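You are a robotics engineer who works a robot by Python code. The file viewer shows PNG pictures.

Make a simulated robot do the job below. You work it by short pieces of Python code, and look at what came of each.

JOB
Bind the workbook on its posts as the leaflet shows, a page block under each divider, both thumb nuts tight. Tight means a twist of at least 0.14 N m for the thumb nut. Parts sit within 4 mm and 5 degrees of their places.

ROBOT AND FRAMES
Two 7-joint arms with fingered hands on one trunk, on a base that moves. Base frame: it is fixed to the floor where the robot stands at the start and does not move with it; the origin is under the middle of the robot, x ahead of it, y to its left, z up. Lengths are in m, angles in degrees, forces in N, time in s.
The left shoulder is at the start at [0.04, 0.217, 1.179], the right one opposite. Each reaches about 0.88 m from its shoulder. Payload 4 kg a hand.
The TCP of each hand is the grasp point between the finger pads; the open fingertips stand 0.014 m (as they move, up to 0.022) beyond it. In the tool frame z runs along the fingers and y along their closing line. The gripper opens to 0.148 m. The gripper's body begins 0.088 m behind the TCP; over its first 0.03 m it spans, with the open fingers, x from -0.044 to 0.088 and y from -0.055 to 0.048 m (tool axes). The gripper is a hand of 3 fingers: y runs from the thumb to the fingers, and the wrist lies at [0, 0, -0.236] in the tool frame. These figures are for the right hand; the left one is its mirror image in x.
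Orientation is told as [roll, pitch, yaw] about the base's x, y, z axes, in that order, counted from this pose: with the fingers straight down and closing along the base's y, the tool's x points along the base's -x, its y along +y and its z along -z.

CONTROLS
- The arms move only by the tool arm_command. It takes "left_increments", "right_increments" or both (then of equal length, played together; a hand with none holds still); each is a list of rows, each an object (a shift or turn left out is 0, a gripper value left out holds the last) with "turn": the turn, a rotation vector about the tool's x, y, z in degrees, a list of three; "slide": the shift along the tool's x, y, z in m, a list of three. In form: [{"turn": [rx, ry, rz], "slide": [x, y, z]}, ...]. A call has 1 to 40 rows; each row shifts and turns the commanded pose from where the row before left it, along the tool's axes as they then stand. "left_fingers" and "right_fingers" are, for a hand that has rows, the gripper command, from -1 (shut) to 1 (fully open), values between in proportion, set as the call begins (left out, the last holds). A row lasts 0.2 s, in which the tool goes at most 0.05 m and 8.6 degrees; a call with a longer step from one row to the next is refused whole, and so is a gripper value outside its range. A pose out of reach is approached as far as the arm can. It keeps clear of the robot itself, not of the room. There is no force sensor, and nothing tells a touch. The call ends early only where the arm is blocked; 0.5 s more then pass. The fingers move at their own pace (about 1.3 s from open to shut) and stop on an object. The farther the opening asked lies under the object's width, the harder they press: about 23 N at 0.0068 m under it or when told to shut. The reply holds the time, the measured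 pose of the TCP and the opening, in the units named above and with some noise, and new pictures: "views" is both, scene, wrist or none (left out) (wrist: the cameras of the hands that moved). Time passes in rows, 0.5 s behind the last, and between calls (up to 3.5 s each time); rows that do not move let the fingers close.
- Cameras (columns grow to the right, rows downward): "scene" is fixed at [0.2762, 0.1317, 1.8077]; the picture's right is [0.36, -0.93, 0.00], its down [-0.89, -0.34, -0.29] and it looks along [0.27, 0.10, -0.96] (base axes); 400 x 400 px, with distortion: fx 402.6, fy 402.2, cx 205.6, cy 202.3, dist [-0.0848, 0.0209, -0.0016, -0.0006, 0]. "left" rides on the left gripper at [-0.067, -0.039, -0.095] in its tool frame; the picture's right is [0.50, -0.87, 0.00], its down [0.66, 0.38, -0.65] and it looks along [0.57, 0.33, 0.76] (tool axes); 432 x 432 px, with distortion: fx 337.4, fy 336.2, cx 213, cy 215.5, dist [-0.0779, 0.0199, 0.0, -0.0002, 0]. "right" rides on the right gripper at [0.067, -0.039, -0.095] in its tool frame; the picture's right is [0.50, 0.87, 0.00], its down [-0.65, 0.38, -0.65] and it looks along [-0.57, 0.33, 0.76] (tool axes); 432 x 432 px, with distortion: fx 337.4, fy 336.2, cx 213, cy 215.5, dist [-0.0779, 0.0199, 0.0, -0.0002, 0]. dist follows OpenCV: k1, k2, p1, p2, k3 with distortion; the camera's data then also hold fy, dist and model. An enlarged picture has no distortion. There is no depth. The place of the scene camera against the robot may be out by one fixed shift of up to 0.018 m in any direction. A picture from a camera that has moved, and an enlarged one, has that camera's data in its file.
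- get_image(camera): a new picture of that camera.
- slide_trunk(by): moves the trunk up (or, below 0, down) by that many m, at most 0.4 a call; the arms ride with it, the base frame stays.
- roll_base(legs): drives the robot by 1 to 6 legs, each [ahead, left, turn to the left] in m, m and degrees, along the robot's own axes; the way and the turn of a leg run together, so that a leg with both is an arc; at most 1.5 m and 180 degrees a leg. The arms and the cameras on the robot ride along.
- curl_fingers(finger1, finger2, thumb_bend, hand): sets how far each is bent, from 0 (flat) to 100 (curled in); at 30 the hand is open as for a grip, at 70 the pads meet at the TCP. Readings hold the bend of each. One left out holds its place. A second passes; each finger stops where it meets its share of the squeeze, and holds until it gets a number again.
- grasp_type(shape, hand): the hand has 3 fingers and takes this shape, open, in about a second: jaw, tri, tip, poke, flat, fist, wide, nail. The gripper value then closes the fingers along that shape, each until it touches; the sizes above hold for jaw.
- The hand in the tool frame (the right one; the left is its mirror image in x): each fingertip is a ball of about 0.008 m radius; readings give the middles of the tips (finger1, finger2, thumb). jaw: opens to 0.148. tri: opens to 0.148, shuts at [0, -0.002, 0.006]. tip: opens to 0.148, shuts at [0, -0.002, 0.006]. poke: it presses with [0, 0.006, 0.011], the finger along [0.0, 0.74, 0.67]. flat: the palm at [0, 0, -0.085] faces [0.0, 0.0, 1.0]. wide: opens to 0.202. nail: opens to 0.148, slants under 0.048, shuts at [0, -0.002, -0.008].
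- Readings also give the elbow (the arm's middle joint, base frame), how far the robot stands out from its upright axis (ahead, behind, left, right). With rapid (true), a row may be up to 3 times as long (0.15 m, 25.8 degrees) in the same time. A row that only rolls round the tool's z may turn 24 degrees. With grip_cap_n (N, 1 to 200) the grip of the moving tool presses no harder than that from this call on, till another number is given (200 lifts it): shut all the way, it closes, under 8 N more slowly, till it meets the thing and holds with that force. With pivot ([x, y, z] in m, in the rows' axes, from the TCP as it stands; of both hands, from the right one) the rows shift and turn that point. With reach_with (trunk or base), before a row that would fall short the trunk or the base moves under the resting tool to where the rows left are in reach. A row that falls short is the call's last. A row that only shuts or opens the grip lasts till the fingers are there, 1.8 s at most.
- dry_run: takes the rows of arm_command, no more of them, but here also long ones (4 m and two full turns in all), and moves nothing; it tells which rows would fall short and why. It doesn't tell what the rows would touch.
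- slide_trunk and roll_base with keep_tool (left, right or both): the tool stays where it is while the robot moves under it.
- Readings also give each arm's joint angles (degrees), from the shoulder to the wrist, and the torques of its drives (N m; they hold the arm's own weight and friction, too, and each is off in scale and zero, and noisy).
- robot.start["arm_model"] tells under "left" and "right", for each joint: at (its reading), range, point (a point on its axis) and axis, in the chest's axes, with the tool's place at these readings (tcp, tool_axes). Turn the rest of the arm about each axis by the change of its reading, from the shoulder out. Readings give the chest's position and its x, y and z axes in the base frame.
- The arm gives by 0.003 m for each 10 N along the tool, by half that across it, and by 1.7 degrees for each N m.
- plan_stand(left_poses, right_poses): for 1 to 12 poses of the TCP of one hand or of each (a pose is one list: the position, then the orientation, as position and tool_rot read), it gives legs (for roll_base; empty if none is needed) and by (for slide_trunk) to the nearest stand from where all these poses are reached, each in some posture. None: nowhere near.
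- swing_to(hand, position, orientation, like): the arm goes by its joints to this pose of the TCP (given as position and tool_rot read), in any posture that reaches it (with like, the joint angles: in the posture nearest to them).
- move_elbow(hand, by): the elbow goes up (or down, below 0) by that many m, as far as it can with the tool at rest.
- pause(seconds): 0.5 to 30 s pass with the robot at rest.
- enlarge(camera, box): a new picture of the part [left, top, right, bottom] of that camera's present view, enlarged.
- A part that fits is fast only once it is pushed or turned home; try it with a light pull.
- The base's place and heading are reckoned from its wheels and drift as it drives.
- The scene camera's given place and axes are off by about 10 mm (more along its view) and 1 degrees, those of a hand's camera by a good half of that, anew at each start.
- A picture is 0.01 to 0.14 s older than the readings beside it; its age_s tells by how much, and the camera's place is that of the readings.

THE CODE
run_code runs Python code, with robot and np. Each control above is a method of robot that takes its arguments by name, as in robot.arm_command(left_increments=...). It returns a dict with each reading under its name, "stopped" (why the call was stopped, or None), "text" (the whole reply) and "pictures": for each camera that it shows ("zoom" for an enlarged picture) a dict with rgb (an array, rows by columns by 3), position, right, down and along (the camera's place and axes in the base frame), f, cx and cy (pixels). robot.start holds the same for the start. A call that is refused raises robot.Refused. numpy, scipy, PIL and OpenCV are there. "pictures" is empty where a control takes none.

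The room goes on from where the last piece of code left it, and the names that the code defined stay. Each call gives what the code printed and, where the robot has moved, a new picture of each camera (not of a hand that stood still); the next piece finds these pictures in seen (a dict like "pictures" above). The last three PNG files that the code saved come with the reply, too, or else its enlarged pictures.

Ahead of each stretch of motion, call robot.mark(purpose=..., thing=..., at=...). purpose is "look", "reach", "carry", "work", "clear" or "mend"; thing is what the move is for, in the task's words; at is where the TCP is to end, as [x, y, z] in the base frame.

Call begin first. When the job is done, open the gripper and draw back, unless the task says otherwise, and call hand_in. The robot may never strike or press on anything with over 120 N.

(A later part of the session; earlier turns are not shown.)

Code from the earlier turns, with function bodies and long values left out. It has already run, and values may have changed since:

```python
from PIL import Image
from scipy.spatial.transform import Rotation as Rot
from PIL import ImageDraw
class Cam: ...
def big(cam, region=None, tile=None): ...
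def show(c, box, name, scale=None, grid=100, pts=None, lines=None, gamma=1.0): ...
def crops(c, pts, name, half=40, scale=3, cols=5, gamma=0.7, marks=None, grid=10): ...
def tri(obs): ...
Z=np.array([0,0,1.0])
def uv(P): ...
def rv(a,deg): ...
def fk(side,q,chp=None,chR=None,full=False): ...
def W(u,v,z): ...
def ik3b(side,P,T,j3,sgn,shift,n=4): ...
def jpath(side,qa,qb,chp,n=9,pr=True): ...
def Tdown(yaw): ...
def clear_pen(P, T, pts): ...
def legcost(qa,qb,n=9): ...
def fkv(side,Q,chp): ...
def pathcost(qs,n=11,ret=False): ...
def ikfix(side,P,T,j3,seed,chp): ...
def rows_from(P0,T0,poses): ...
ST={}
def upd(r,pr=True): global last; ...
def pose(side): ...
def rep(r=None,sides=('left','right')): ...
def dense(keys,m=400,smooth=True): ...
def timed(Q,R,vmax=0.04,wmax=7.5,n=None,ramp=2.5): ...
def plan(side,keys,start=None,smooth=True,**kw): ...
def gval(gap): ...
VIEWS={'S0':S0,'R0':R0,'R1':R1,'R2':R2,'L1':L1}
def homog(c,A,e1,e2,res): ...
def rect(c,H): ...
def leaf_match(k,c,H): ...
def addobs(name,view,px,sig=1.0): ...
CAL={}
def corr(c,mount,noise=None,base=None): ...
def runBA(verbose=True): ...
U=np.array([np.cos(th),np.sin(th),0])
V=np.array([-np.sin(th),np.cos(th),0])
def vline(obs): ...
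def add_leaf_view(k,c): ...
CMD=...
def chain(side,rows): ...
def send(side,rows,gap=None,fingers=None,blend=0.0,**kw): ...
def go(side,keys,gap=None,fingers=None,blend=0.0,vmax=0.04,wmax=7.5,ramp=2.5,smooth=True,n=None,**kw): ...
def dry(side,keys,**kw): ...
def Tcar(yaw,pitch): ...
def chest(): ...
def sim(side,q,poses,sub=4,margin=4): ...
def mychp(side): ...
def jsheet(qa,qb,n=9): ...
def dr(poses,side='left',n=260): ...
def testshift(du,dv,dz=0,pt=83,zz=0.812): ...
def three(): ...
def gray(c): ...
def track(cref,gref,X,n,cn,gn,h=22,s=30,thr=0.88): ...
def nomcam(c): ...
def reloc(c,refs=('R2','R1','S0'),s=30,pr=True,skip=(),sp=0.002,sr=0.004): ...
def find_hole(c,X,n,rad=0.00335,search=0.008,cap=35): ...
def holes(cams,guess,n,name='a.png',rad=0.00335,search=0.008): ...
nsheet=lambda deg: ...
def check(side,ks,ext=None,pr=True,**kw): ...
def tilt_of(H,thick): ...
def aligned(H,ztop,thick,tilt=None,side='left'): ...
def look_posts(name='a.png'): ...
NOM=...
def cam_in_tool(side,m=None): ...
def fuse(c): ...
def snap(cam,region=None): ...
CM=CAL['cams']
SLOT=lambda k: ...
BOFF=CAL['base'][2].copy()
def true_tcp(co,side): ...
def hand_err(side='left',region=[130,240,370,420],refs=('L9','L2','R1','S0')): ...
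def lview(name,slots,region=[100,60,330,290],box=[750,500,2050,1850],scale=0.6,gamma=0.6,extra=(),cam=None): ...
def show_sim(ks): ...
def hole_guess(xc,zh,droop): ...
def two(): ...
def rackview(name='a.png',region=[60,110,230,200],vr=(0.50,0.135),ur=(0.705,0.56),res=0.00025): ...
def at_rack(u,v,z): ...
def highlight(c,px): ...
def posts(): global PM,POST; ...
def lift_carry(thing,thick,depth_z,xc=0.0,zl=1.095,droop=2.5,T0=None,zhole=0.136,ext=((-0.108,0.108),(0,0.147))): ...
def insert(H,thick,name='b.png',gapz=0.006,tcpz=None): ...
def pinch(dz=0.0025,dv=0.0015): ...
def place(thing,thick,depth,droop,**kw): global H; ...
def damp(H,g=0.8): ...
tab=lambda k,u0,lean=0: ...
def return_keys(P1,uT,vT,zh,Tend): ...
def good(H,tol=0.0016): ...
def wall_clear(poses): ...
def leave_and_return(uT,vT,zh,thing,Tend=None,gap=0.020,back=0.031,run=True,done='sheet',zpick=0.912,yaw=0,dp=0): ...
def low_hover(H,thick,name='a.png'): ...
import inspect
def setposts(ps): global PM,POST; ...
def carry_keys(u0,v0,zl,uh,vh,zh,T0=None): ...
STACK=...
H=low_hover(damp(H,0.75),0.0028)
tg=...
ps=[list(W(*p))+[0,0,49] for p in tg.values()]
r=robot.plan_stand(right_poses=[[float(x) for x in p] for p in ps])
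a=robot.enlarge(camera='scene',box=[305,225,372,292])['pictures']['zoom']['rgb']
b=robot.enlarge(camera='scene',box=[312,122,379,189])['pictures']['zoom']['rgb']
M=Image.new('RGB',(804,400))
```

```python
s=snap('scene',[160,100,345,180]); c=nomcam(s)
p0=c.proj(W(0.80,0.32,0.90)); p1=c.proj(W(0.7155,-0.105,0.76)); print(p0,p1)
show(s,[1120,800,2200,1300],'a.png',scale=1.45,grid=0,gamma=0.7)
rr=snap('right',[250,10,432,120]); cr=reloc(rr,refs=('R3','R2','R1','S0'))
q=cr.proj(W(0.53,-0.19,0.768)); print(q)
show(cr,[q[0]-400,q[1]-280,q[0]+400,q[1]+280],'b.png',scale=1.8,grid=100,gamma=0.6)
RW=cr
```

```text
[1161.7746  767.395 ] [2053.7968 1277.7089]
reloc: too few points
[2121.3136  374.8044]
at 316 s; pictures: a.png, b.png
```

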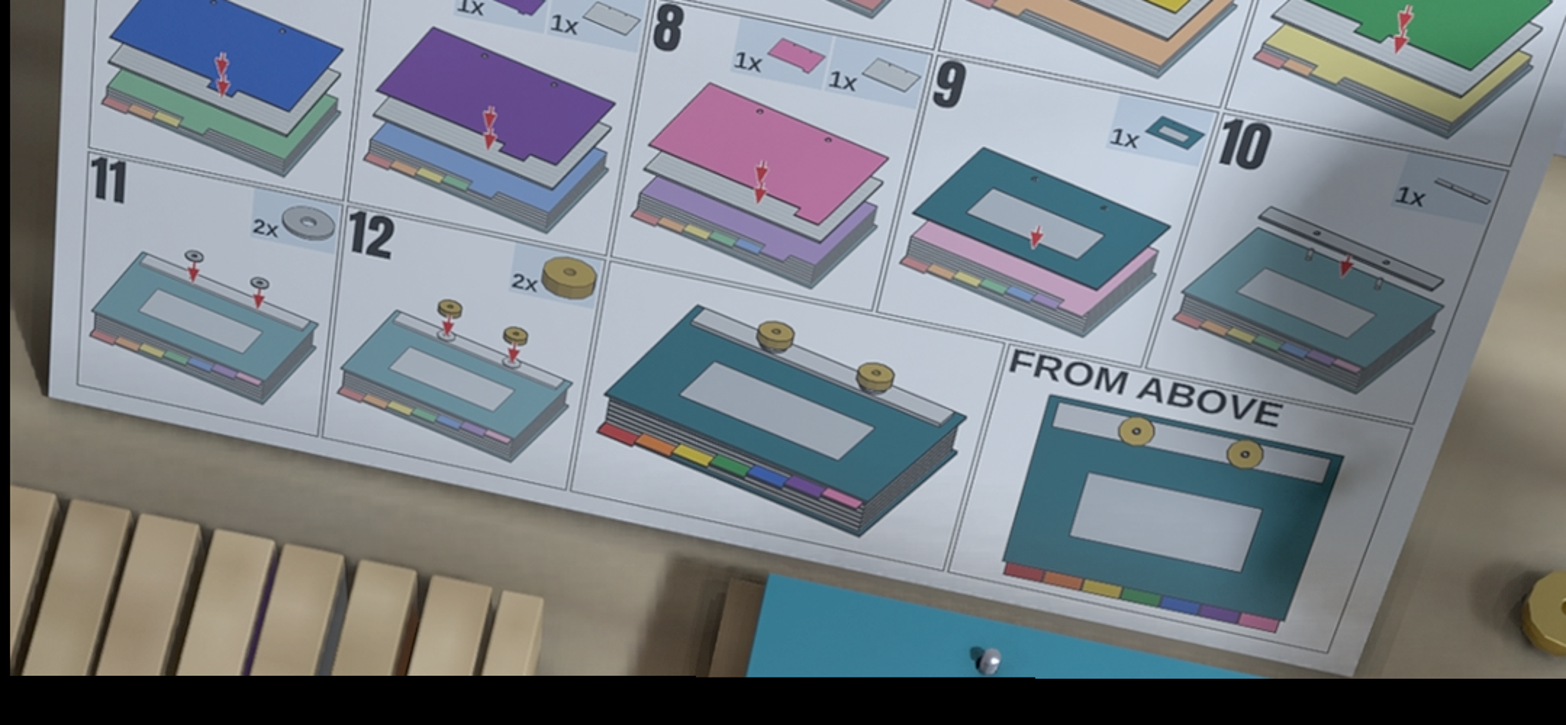

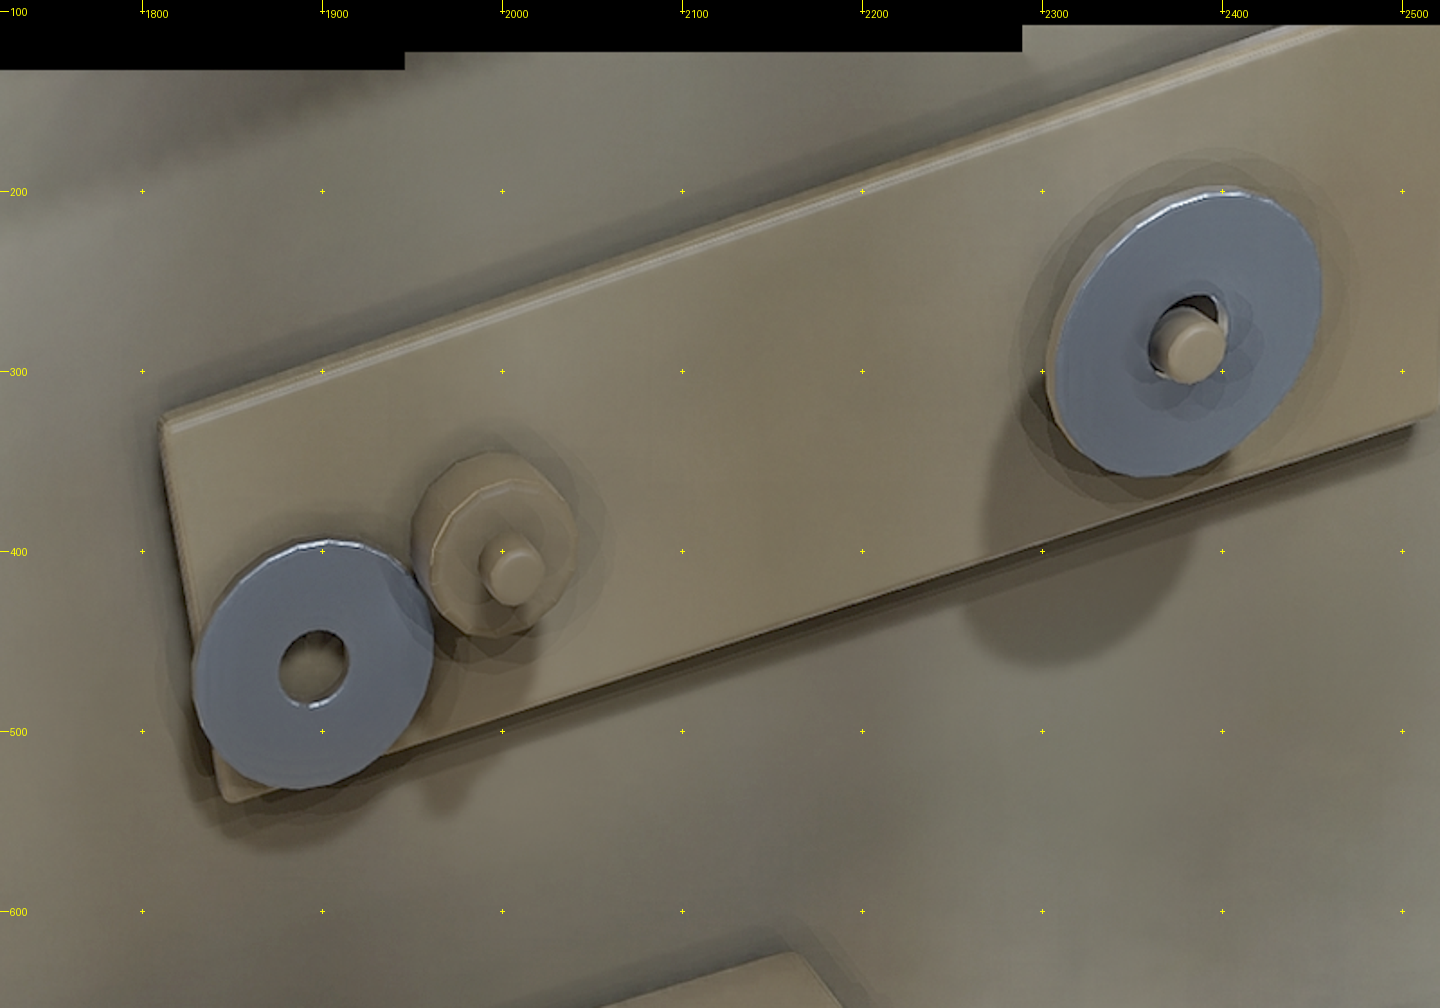

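```python
rr=snap('right'); RW=reloc(rr,refs=('R3','R2','R1','S0'))
ss=snap('scene',[215,120,380,295]); SW=nomcam(ss)
q=SW.proj(W(0.53,-0.19,0.768)); print(q)
show(SW,[q[0]-150,q[1]-170,q[0]+150,q[1]+170],'a.png',scale=3,grid=50,gamma=0.6)
def disc(cams,X,rad,search=0.003,n=Z):
    obs=[];sc=[]
    for c in cams:
        p,s_=find_hole(c,X,n,rad,search); obs.append((c,p)); sc.append(round(float(s_),2))
    Xh,res=tri(obs); return Xh,np.round(np.array(res)*1e3,2),sc,obs
for nm,X,rads in [('w1',W(0.563,-0.1867,0.7667),(0.0029,0.0032,0.010,0.0105,0.011)),('w2',W(0.4957,-0.1934,0.7757),(0.010,0.0105,0.011)),('nut1',W(0.7526,-0.163,0.774),(0.0025,0.0028,0.013,0.0135)),('nut2',W(0.8657,-0.1789,0.774),(0.0025,0.0028,0.013,0.0135)),('sR',W(0.4786,-0.068,0.7767),(0.003,0.00335))]:
    for rad in rads:
        Xh,res,sc,_=disc([SW,RW],X,rad); print(nm,rad,uv(Xh),res,sc)
```

```text
right reloc 84 inl 84 med px 0.21 shift uvz mm [-0.2  0.1  0.3] deg [ 0.05  0.03 -0.03]
[2191.3758 1713.8901]
w1 0.0029 [ 0.563  -0.1871  0.7665] [0.1 0.1] [0.72, 0.6]
w1 0.0032 [ 0.563  -0.1868  0.7669] [0.17 0.17] [0.69, 0.56]
w1 0.01 [ 0.5632 -0.1872  0.7671] [0.05 0.05] [0.4, 0.38]
w1 0.0105 [ 0.5628 -0.1871  0.7679] [0.59 0.59] [0.2, 0.26]
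w1 0.011 [ 0.5626 -0.187   0.7683] [1.09 1.09] [0.2, 0.23]
w2 0.01 [ 0.4957 -0.1938  0.7758] [0.16 0.16] [0.3, 0.21]
w2 0.0105 [ 0.4958 -0.193   0.774 ] [0.2 0.2] [0.23, 0.24]
w2 0.011 [ 0.4958 -0.1926  0.7736] [0.54 0.54] [0.24, 0.22]
nut1 0.0025 [ 0.7527 -0.1634  0.7734] [0.27 0.27] [0.61, 0.42]
nut1 0.0028 [ 0.7524 -0.1632  0.7738] [0.11 0.11] [0.66, 0.58]
nut1 0.013 [ 0.7528 -0.163   0.7722] [0.83 0.83] [0.1, 0.12]
nut1 0.0135 [ 0.7522 -0.1621  0.7732] [0.82 0.82] [0.12, 0.11]
nut2 0.0025 [ 0.8653 -0.1793  0.7737] [0.24 0.24] [0.63, 0.43]
nut2 0.0028 [ 0.8651 -0.1791  0.774 ] [0.07 0.07] [0.67, 0.55]
nut2 0.013 [ 0.8678 -0.1785  0.7719] [1.12 1.12] [0.08, 0.21]
nut2 0.0135 [ 0.8657 -0.1787  0.7718] [0.39 0.39] [0.11, 0.15]
sR 0.003 [ 0.4773 -0.0667  0.7734] [0.56 0.56] [0.05, 0.44]
sR 0.00335 [ 0.4774 -0.0667  0.7745] [0.79 0.79] [0.03, 0.51]
at 316 s; pictures: a.png
```

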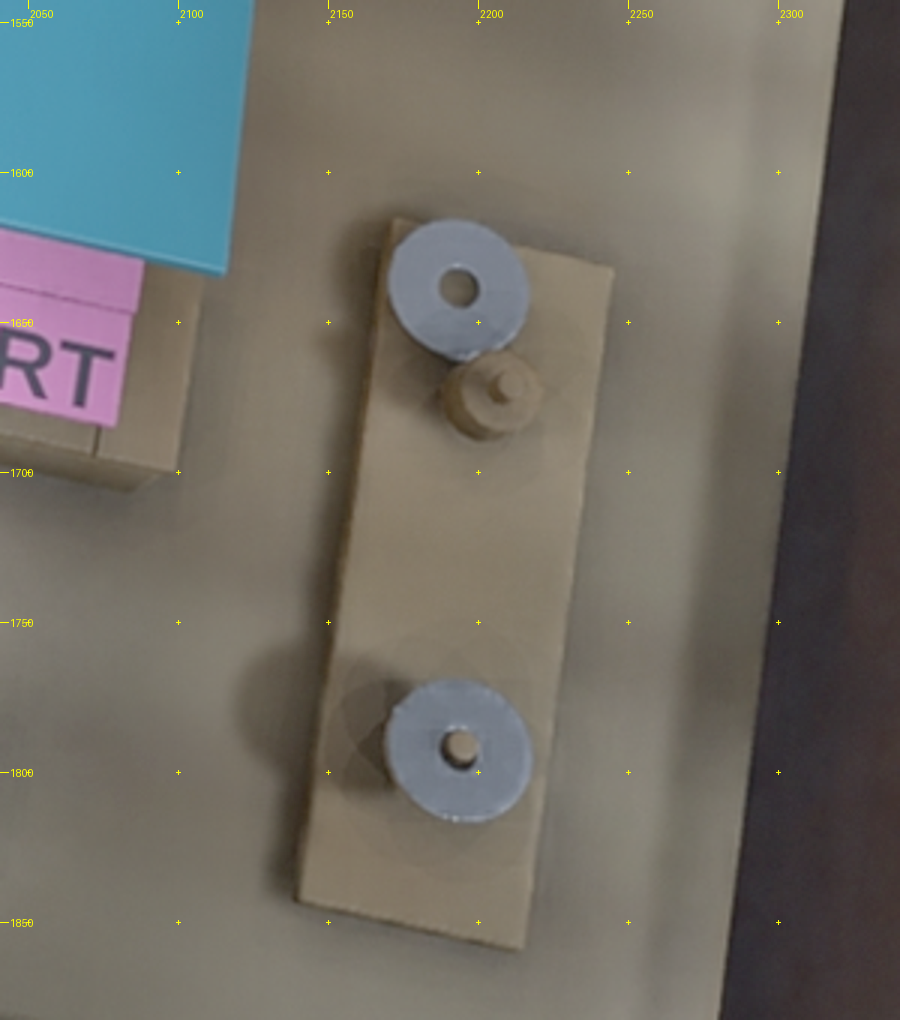

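```python
for nm,pr_,ps_ in [('pin1',(2006,414.5),(2208.7,1670.7)),('peg1',(1997,403.4),(2209,1673)),('pin2',(2382,288.4),(2194.7,1791.3)),('cFR',(1812.7,331.8),(2245,1632.3)),('cFL',(1847.7,537.3),(2172.7,1615.7))]:
    X,res=tri([(RW,pr_),(SW,ps_)]); print(nm,uv(X),np.round(np.array(res)*1e3,2))
def ring(X,r,n=48): return [X+r*(np.cos(a)*U+np.sin(a)*V) for a in np.linspace(0,2*np.pi,n+1)]
tiles=[]
for X in (W(0.7524,-0.1632,0.7738),W(0.8651,-0.1791,0.774)):
    for c in (SW,RW):
        q=c.proj(X); hf=int(0.024*c.f/np.linalg.norm(X-c.pos))
        tiles.append(show(c,[q[0]-hf,q[1]-hf,q[0]+hf,q[1]+hf],None,scale=400/(2*hf),grid=0,gamma=0.7,lines=[[tuple(c.proj(x)) for x in ring(X-Z*dz,0.013)] for dz in (0,0.0128)]))
M=Image.new('RGB',(1616,404))
for i,t in enumerate(tiles): M.paste(t,(404*i,0))
M.save('a.png')
q=RW.proj(W(0.4786,-0.09,0.7767)); show(RW,[q[0]-300,q[1]-400,q[0]+300,q[1]+500],'b.png',scale=1.3,grid=100,gamma=0.7)
Image.fromarray(robot.enlarge(camera='scene',box=[130,200,400,400])['pictures']['zoom']['rgb']).point(lambda x:int(255*(x/255)**0.55)).resize((1080,800),Image.LANCZOS).save('c.png')
```

```text
pin1 [ 0.548  -0.1923  0.7766] [0.03 0.03]
peg1 [ 0.5482 -0.1933  0.7732] [0.37 0.37]
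pin2 [ 0.496  -0.1931  0.7772] [0.21 0.21]
cFR [ 0.5714 -0.2085  0.7645] [0.24 0.24]
cFL [ 0.5715 -0.1774  0.7643] [0.01 0.01]
at 316 s; pictures: a.png, b.png, c.png
```

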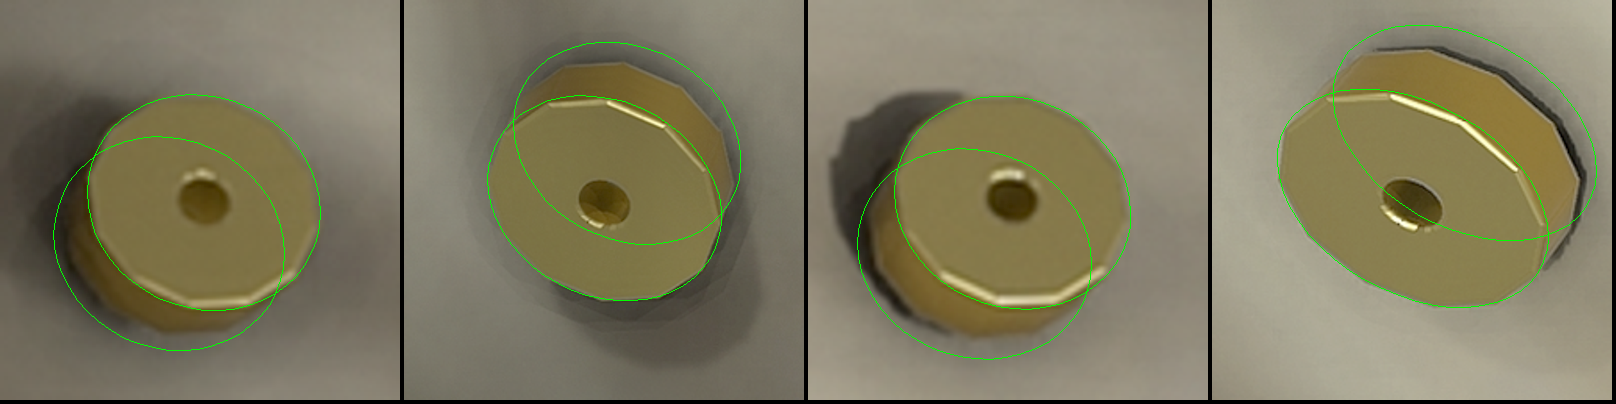

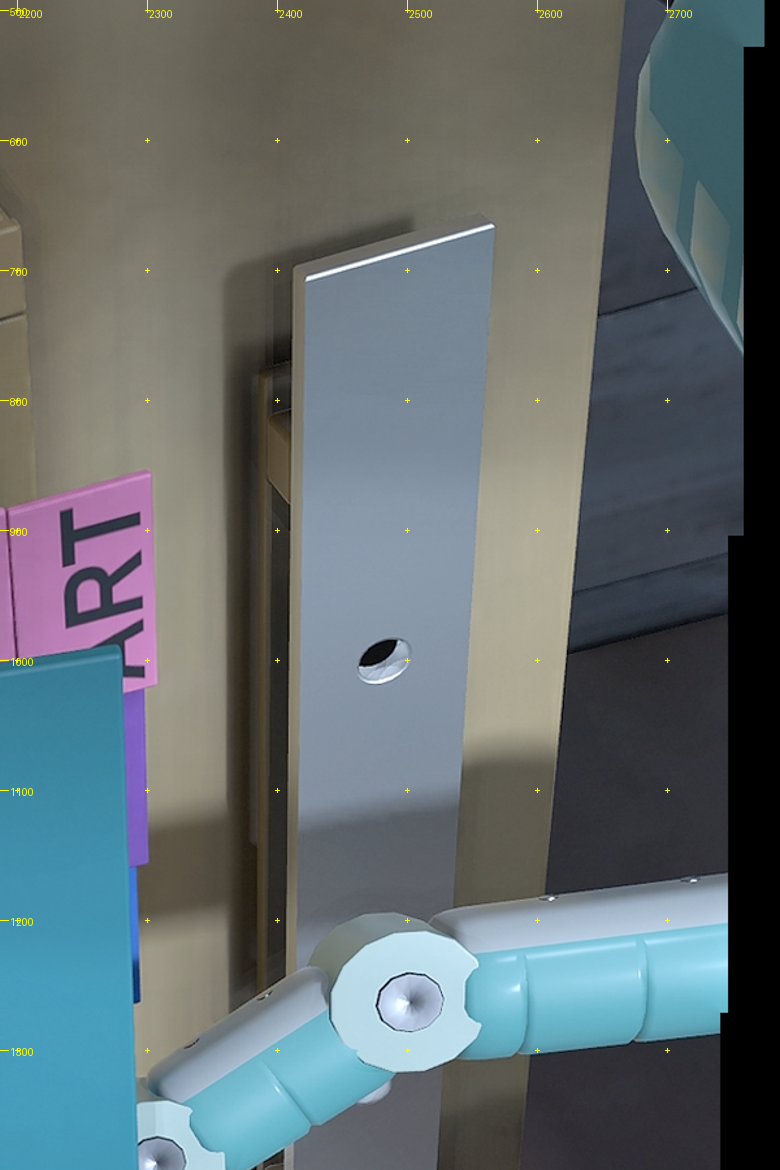

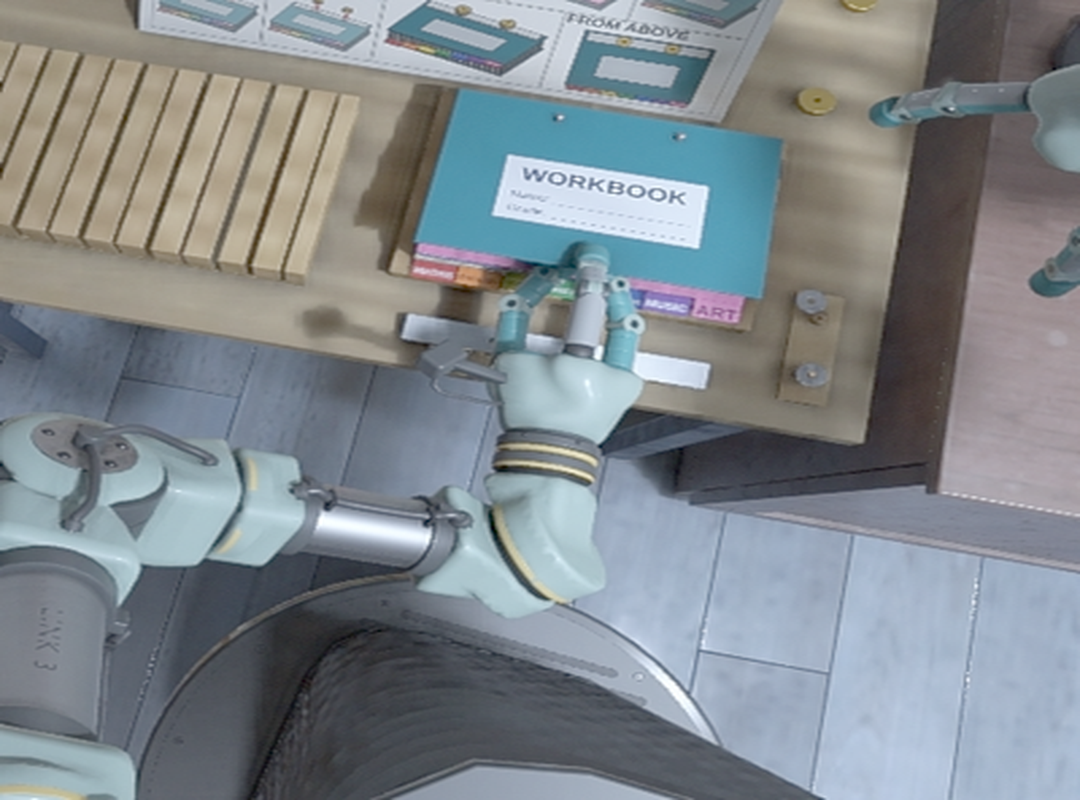

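```python
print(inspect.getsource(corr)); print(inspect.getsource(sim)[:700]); print(CAL['mount'],NOM)
s=snap('scene',[150,255,400,400]); c=nomcam(s)
L=[]
for u in (0.2,0.3,0.4,0.5,0.6): L.append([tuple(c.proj(W(u,v,0))) for v in (-0.5,0.3)])
for v in (-0.4,-0.3,-0.2,-0.1,0,0.1): L.append([tuple(c.proj(W(u,v,0))) for u in (0.1,0.6)])
L.append([tuple(c.proj(x)) for x in ring(W(-0.003,-0.097,0.25),0.276)])
show(c,[1050,1700,2650,2650],'a.png',scale=0.95,grid=200,gamma=0.5,lines=L)
```

```text
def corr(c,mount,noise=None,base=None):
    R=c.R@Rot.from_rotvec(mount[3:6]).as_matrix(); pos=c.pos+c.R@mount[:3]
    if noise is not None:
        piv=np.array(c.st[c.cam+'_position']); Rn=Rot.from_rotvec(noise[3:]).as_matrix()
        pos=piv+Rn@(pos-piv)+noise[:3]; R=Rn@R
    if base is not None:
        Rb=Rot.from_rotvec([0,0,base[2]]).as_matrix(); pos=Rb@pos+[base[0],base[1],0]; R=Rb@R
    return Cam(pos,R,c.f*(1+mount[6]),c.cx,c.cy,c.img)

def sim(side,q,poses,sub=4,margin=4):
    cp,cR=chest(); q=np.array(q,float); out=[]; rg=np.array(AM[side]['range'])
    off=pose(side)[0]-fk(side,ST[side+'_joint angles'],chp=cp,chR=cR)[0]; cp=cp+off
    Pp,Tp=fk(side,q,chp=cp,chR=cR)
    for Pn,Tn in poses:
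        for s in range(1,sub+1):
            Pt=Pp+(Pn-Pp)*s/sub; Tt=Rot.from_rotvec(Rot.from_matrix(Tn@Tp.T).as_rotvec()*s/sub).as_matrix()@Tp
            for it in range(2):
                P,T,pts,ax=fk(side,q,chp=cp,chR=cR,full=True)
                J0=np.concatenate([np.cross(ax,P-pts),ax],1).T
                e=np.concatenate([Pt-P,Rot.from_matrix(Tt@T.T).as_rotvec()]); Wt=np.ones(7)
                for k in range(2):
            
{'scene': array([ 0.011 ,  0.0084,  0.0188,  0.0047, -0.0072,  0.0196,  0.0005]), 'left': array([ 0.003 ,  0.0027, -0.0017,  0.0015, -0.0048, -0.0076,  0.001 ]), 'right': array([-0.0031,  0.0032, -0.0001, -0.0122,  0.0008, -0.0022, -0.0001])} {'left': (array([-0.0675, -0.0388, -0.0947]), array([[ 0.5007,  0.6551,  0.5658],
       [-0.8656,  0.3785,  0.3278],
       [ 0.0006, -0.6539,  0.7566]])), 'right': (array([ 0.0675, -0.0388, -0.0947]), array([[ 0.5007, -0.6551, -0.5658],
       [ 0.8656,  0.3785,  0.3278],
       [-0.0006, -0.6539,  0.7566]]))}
at 316 s; pictures: a.png
```

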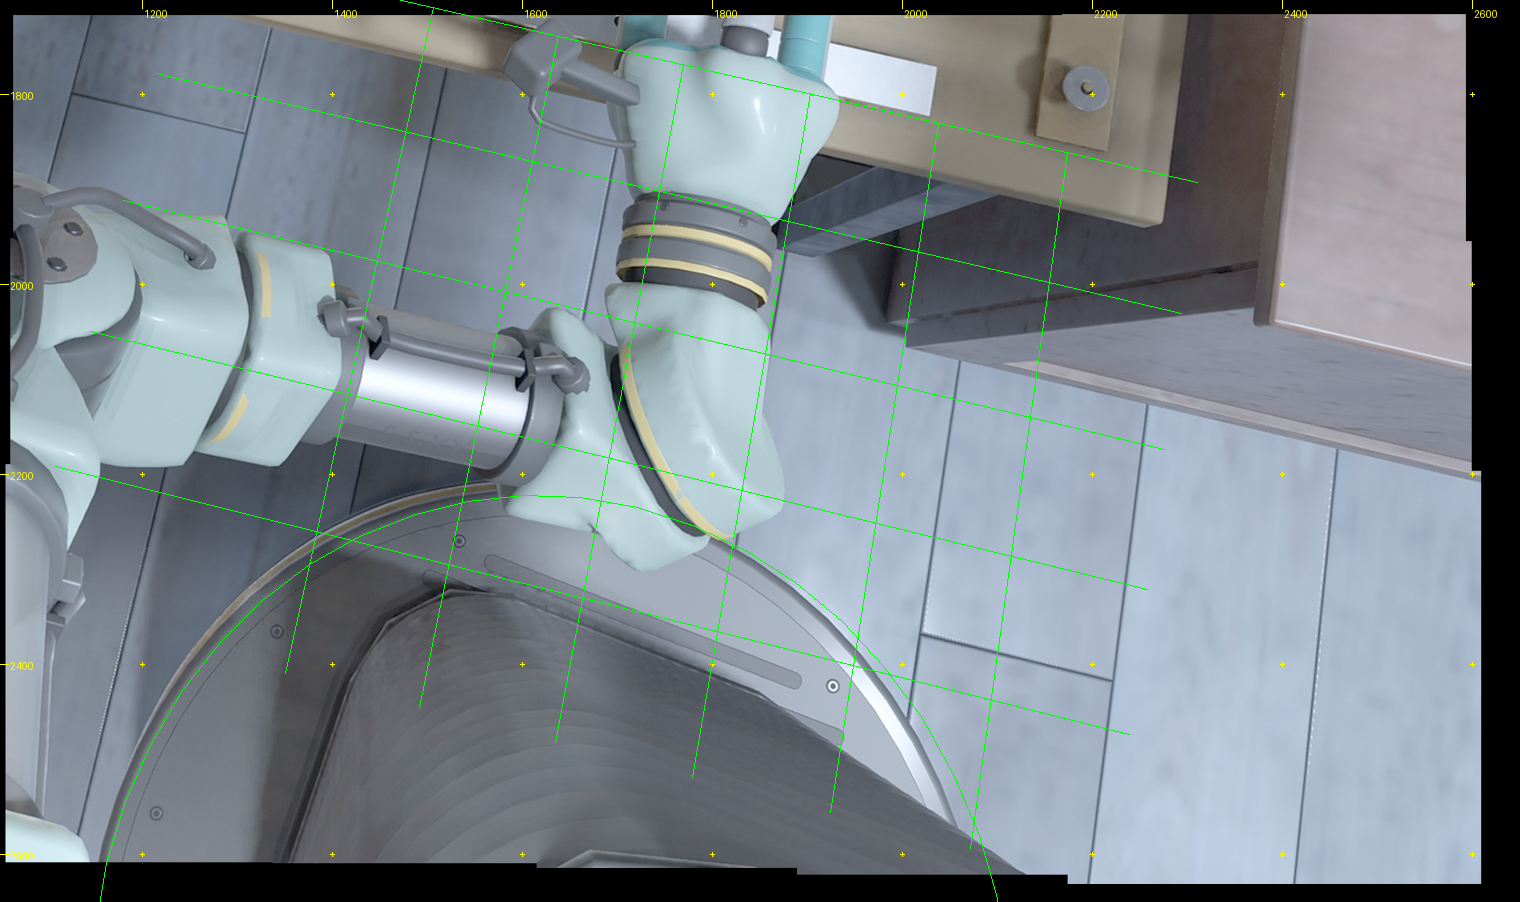

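```python
M=Image.new('RGB',(1600,1200))
ims=[(k,VIEWS[k].img) for k in VIEWS]; print([k for k,_ in ims])
ims.append(('Lnow',robot.get_image(camera='left')['pictures']['left']['rgb']))
for i,(k,im) in enumerate(ims[:12]):
    t=Image.fromarray(im).resize((400,400),Image.LANCZOS).point(lambda x:int(255*(x/255)**0.7)); ImageDraw.Draw(t).text((5,5),k,fill=(255,255,0)); M.paste(t,(400*(i%4),400*(i//4)))
M.save('a.png')
print(list(robot.start['pictures'].keys()))
```

```text
['S0', 'R0', 'R1', 'R2', 'L1', 'L2', 'L7', 'L8', 'L9', 'R3']
['scene', 'right', 'left']
at 316 s; pictures: a.png
```

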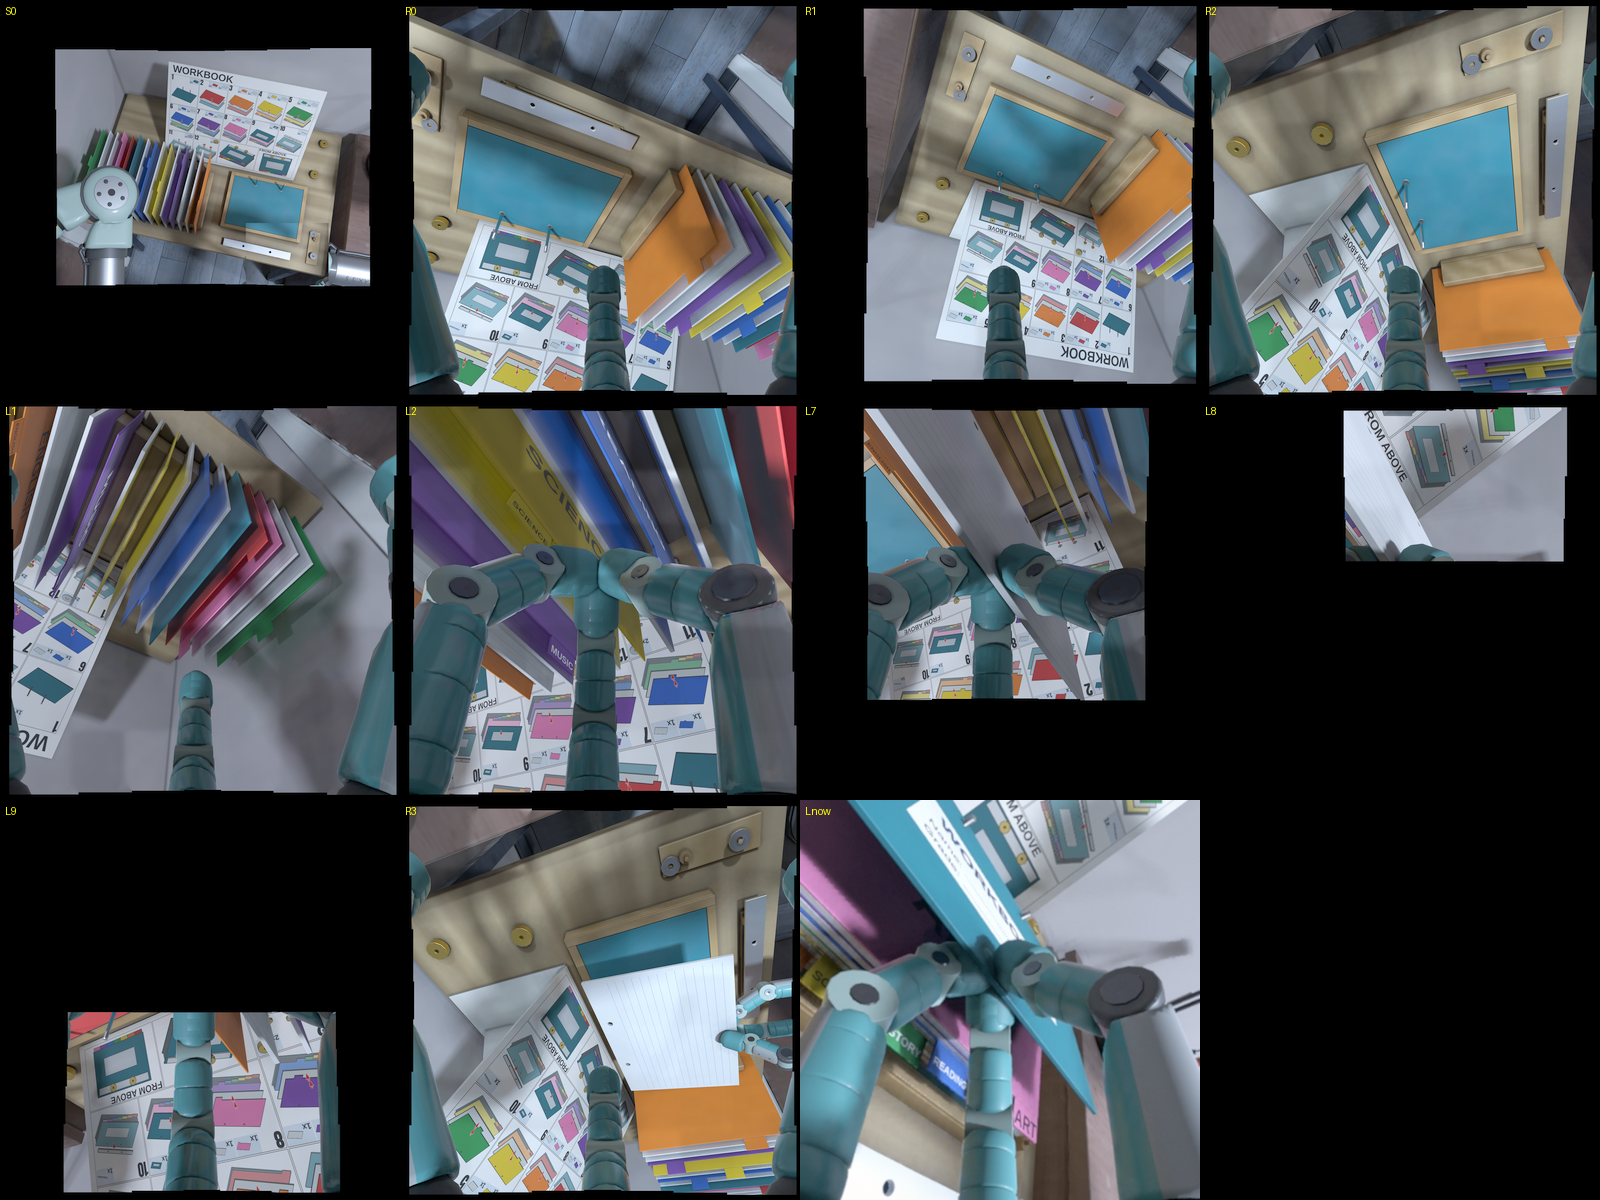

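```python
lw=snap('left',[250,90,432,400]); LW=nomcam(lw)
L=[[tuple(LW.proj(W(0.78,-0.47,z))) for z in (0.8,1.1)]]
im1=show(LW,[1600,650,2790,2600],None,scale=0.5,grid=200,gamma=0.7,lines=L)
s=snap('scene',[330,60,400,400]); c=nomcam(s)
im2=show(c,[2150,550,2700,2600],None,scale=0.475,grid=200,gamma=0.5)
M=Image.new('RGB',(im1.width+im2.width+4,980)); M.paste(im1,(0,0)); M.paste(im2,(im1.width+4,0)); M.save('a.png')
M=Image.new('RGB',(1300,432))
for i,k in enumerate(('scene','left','right')): M.paste(Image.fromarray(robot.start['pictures'][k]['rgb']),(433*i,0))
M.save('b.png')
```

```text
at 316 s; pictures: a.png, b.png
```

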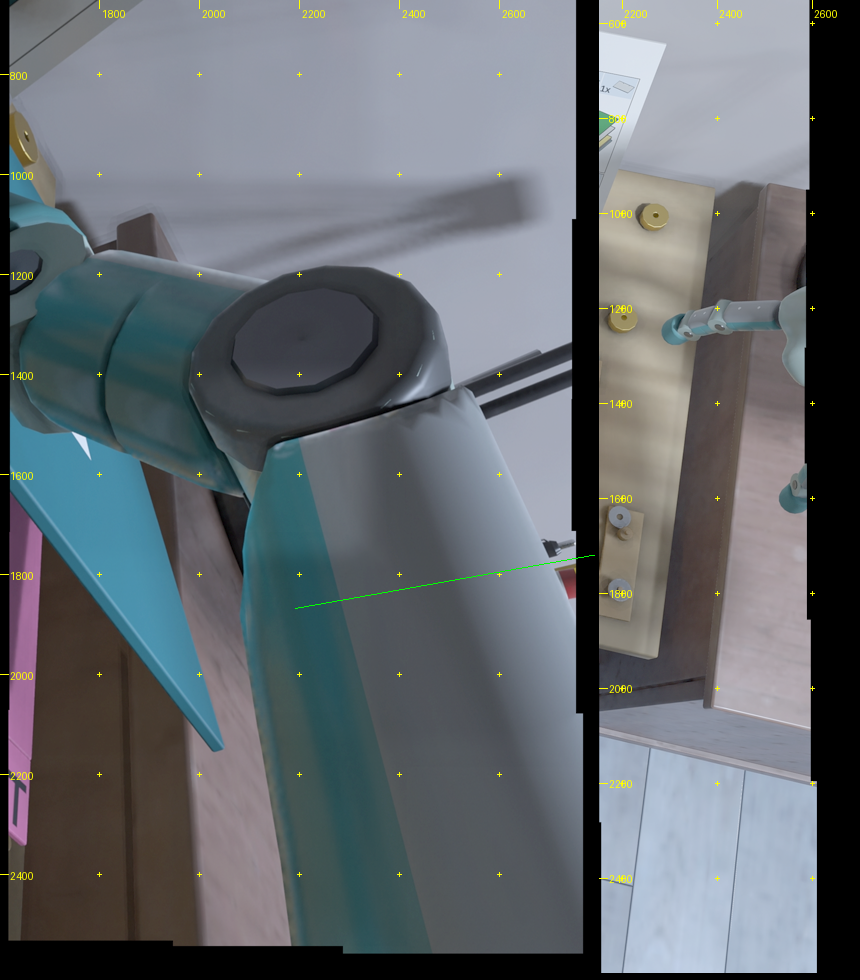

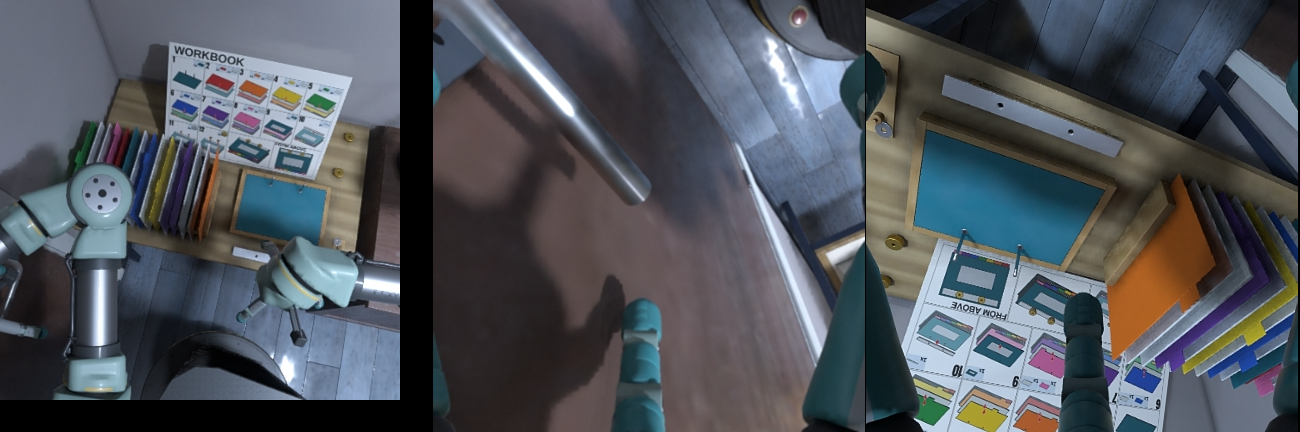

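```python
def Tcam(side,az,el,roll=0):
    a,e=np.radians([az,el]); d=np.cos(e)*(np.cos(a)*U+np.sin(a)*V)+np.sin(e)*Z
    dn=Z-d*(Z@d); dn/=np.linalg.norm(dn); Rw=np.stack([np.cross(dn,d),dn,d],1)
    Rt=NOM[side][1]; u_,_,vt=np.linalg.svd(Rt); Rt=u_@vt
    return rv(d,roll)@Rw@Rt.T
def basemap(ax,hd,f=1.0,dz=0):
    """rigid map: world -> world as seen from the present stand when the base has gone to axis ax(u,v), heading hd"""
    x0,y0,h0=ST['robot x, y, heading']; a0=np.array([x0,y0,0]); a1=W(ax[0],ax[1],dz); a=a0+(a1-a0)*f
    R=rv(Z,-(hd-h0)*f); return (lambda P,T:(a0+R@(P-a),R@T)),(lambda X:a+R.T@(X-a0))
def simkeep(side,q,P,T,ax,hd,dz=0,n=15):
    ps=[basemap(ax,hd,f,dz)[0](P,T) for f in np.linspace(0,1,n+1)[1:]]
    o=sim(side,q,ps); return o[-1][0],np.array([uv(basemap(ax,hd,f,dz)[1](W(*e))) for f,(qq,e) in zip(np.linspace(0,1,n+1)[1:],o)])
P,T=CMD['left']
for az,el,roll,C in [(-62,-3,0,(0.52,0.31,0.96)),(-62,-3,25,(0.52,0.31,0.96)),(-62,-3,-25,(0.52,0.31,0.96)),(-62,-3,-50,(0.52,0.31,0.96))]:
    Tf=Tcam('left',az,el,roll); Pf=W(*C)-Tf@NOM['left'][0]
    fr=np.cumsum([0.03,0.19,0.28,0.3,0.2]); p1=[(P-0.031*f*T[:,2],T) for f in fr]
    rows,ps=plan('left',[(Pf,Tf)],start=p1[-1])
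    o=sim('left',ST['left_joint angles'],p1+ps)
    print(roll,'rot',np.degrees(Rot.from_matrix(Tf@T.T).magnitude()).round(),len(rows),'TCP',uv(Pf),'wrist',uv(Pf-0.236*Tf[:,2]),'q',np.round(o[-1][0]),'elb',o[-1][1])
    for ax,hd in (((0.195,-0.06),32),):
        q2,E=simkeep('left',o[-1][0],Pf,Tf,ax,hd); print('    after base',np.round(q2),E[-1],'max v',E[:,1].max())
q2,E=simkeep('right',ST['right_joint angles'],*CMD['right'],(0.195,-0.06),32); print('right',np.round(q2),E[::3],E[-1])
```

```text
0 rot 107.0 17 TCP [0.5776 0.2022 0.9506] wrist [0.4976 0.3524 1.114 ] q [  65.   69.  -90.   85.  141.  -42. -118.] elb [0.256  0.4312 1.2297]
    after base [  74.   47. -102.  104.  117.  -37.  -99.] [0.2744 0.4856 1.216 ] max v 0.48564447246337566
25 rot 84.0 14 TCP [0.5787 0.2028 0.951 ] wrist [0.4408 0.3231 1.0999] q [  91.   69. -132.  100.   44.    1.  -56.] elb [0.2612 0.4351 1.282 ]
    after base [  79.   48. -116.  117.   41.  -17.  -54.] [0.2652 0.4932 1.2347] max v 0.4931883320753034
-25 rot 130.0 20 TCP [0.5765 0.2016 0.9507] wrist [0.5537 0.3831 1.0998] q [  58.   59.  -74.   62.  158.  -78. -100.] elb [0.29   0.3959 1.191 ]
    after base [ 63.  40. -83.  87. 141. -70. -88.] [0.2936 0.4604 1.1661] max v 0.4604075314698142
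-50 rot 154.0 23 TCP [0.5755 0.201  0.9514] wrist [0.5985 0.4093 1.06  ] q [  60.   36.  -41.   11.  160. -133.  -72.] elb [0.3658 0.2898 1.1594]
    after base [  48.   26.  -50.   66.  150. -115.  -56.] [0.3207 0.3932 1.0855] max v 0.3932129087694596
right [  89.   75. -106.  136. -130.   94.  106.] [[ 0.3975 -0.3824  1.2805]
 [ 0.4425 -0.4329  1.2874]
 [ 0.4843 -0.4637  1.29  ]
 [ 0.5236 -0.4836  1.2902]
 [ 0.5601 -0.4959  1.2889]] [ 0.5824 -0.5008  1.2877]
at 316 s; pictures: none, as the robot has not moved
```

```python
P,T=CMD['left']
fr=np.cumsum([0.03,0.19,0.28,0.3,0.2]); p1=[(P-0.031*f*T[:,2],T) for f in fr]
for roll,az,el,tcp in [(40,-58,2,(0.52,0.03,0.95)),(60,-58,2,(0.52,0.03,0.95)),(80,-58,2,(0.52,0.03,0.95)),(60,-58,6,(0.50,0.05,0.95))]:
  for yawf,tf in ((50,(0.55,0.22,0.89)),):
    Tl=Tcam('left',az,el,roll); Pl=W(*tcp); Tf=Tcar(yawf,0); Pf=W(*tf)
    u1,v1,z1=uv(p1[-1][0])
    r2,ps2=plan('left',[(W(u1+0.002,v1+0.015,0.905),Rot.from_rotvec(0.4*Rot.from_matrix(Tl@T.T).as_rotvec()).as_matrix()@T),(Pl,Tl)],start=p1[-1])
    r3,ps3=plan('left',[(Pf,Tf)],start=ps2[-1])
    o=sim('left',ST['left_joint angles'],p1+ps2+ps3); k=len(p1+ps2)-1
    print(roll,len(r2),len(r3),'look q',np.round(o[k][0]),o[k][1],'wrist',uv(Pl-0.236*Tl[:,2]),'end q',np.round(o[-1][0]),'elb',o[-1][1],'maxv',max(e[1] for _,e in o).round(3),'min|j6|',min(abs(q[5]) for q,_ in o).round())
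    for ax,hd,dz in (((0.195,-0.06),32,0),((0.185,-0.08),32,0),((0.19,-0.07),20,-0.12)):
        q2,E=simkeep('left',o[-1][0],Pf,Tf,ax,hd,dz); print('    after base',np.round(q2),E[-1],'max v',E[:,1].max().round(3))
```

```text
40 13 11 look q [ 41.  57. -81. 125.   3. -56. -14.] [0.2576 0.3901 1.1313] wrist [0.339  0.1322 1.0618] end q [  79.   53. -106.   85.  107.  -77.  -77.] elb [0.3415 0.3635 1.2442] maxv 0.408 min|j6| 53.0
    after base [  80.   27. -109.  104.   98.  -82.  -59.] [0.3849 0.4199 1.23  ] max v 0.42
    after base [  80.   28. -109.  101.  100.  -82.  -64.] [0.3691 0.4053 1.2307] max v 0.405
    after base [  96.   45. -108.  121.  113.  -90.  -51.] [0.4    0.4447 1.1971] max v 0.445
60 10 13 look q [ 40.  53. -90. 123. -16. -70.  -9.] [0.2627 0.3726 1.1112] wrist [0.3106 0.1127 1.0208] end q [  80.   52. -108.   85.  107.  -76.  -77.] elb [0.3431 0.3625 1.2481] maxv 0.405 min|j6| 60.0
    after base [  81.   26. -111.  104.   98.  -81.  -60.] [0.3874 0.419  1.2355] max v 0.419
    after base [  81.   28. -110.  101.  100.  -80.  -65.] [0.3715 0.4045 1.2361] max v 0.404
    after base [  97.   45. -110.  121.  112.  -88.  -51.] [0.401  0.4435 1.2027] max v 0.444
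80 9 14 look q [ 40.  48. -98. 116. -31. -83.  -7.] [0.2695 0.3515 1.0922] wrist [0.296  0.1016 0.9704] end q [  80.   52. -108.   85.  107.  -76.  -77.] elb [0.3432 0.3625 1.2482] maxv 0.401 min|j6| 64.0
    after base [  81.   26. -111.  104.   98.  -81.  -60.] [0.3875 0.419  1.2357] max v 0.419
    after base [  81.   28. -110.  101.  100.  -80.  -65.] [0.3715 0.4045 1.2362] max v 0.404
    after base [  97.   45. -110.  121.  112.  -88.  -51.] [0.4011 0.4435 1.2028] max v 0.444
60 11 13 look q [ 38.  56. -92. 124. -26. -70.  -0.] [0.244  0.3898 1.117 ] wrist [0.2882 0.1366 1.008 ] end q [  83.   52. -113.   85.  108.  -73.  -78.] elb [0.3472 0.3597 1.2579] maxv 0.416 min|j6| 56.0
    after base [  84.   25. -115.  104.   98.  -77.  -60.] [0.3936 0.416  1.249 ] max v 0.416
    after base [  84.   27. -114.  101.  100.  -77.  -65.] [0.3774 0.4018 1.2492] max v 0.402
    after base [ 100.   44. -115.  121.  112.  -84.  -53.] [0.4037 0.44   1.2167] max v 0.44
at 316 s; pictures: none, as the robot has not moved
```

```python
P,T=CMD['left']
bk=[0.001,0.007,0.0155,0.025,0.031,0.034,0.035]; up=[0,0,0,0,0.004,0.017,0.027]
p1=[(P-b*T[:,2]+Z*h+V*h*0.3,T) for b,h in zip(bk,up)]; r1=rows_from(P,T,p1)
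Tl=Tcam('left',-58,6,80); Pl=W(0.525,0.06,0.955)
r2,ps2=plan('left',[(Pl,Tl)],start=p1[-1],ramp=2)
t=robot.dry_run(left_increments=r1+r2)['text'].split('\n')[0]; print(len(r1),len(r2),t)
o=sim('left',ST['left_joint angles'],p1+ps2); print(np.round(o[-1][0]),o[-1][1],'wrist',uv(Pl-0.236*Tl[:,2]),uv(p1[-1][0]-0.236*T[:,2]))
if 'every row' in t:
    robot.mark(purpose='clear',thing='front cover',at=p1[-1][0].tolist())
    r=send('left',r1,gap=0.02)
    if not r['stopped']:
        STACK+=0.0028
        robot.mark(purpose='look',thing='lamp beside the table',at=Pl.tolist())
        r=send('left',r2,fingers=1)
        setposts(posts()); look_posts('b.png')
        lw=snap('left'); LW=nomcam(lw); Image.fromarray(LW.img).rotate(90).resize((1100,1100),Image.LANCZOS).save('a.png')
```

```text
7 9 every row is in reach
[ 40.  52. -98. 114. -38. -81.   2.] [0.26   0.3696 1.1047] wrist [0.3005 0.1324 0.9628] [ 0.2708 -0.0204  0.9109]
t 318.0 n 7 left uvz [ 0.5051 -0.0202  0.8798] err mm [ 0.7 -1.2  2. ] deg [ 0.22  0.32 -0.08] gap 0.0194 trunk 0.035
   q [33.6, 27.1, -96.0, 101.4, -12.9, -111.1, -38.7] elb [0.269 0.237 1.018] tq [11.19, 1.94, 3.79, 4.25, -0.94, -0.63, -0.06]
   tips [[-0.0147, 0.0094, 0.0062], [0.015, 0.0092, 0.0062], [0.0002, -0.0173, 0.0052]] [65.0, 65.0, 65.0]
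t 320.1 n 9 left uvz [0.5249 0.0606 0.9554] err mm [-0.1  0.6  0.4] deg [-0.07  0.45  0.21] gap 0.1464 trunk 0.035
   q [40.8, 51.4, -99.0, 114.3, -36.9, -81.8, 1.7] elb [0.258 0.367 1.11 ] tq [9.45, 5.92, 4.4, 3.71, -0.87, -0.48, 0.0]
   tips [[-0.0714, 0.0406, 0.0057], [0.0712, 0.0414, 0.0059], [0.0011, -0.0827, 0.0059]] [30.0, 30.0, 31.0]
post shift mm [-0.78  0.38  0.  ] 255.0
post shift mm [-0.75  0.37  0.  ] 255.0
at 320 s; pictures: scene, left, b.png, a.png
```

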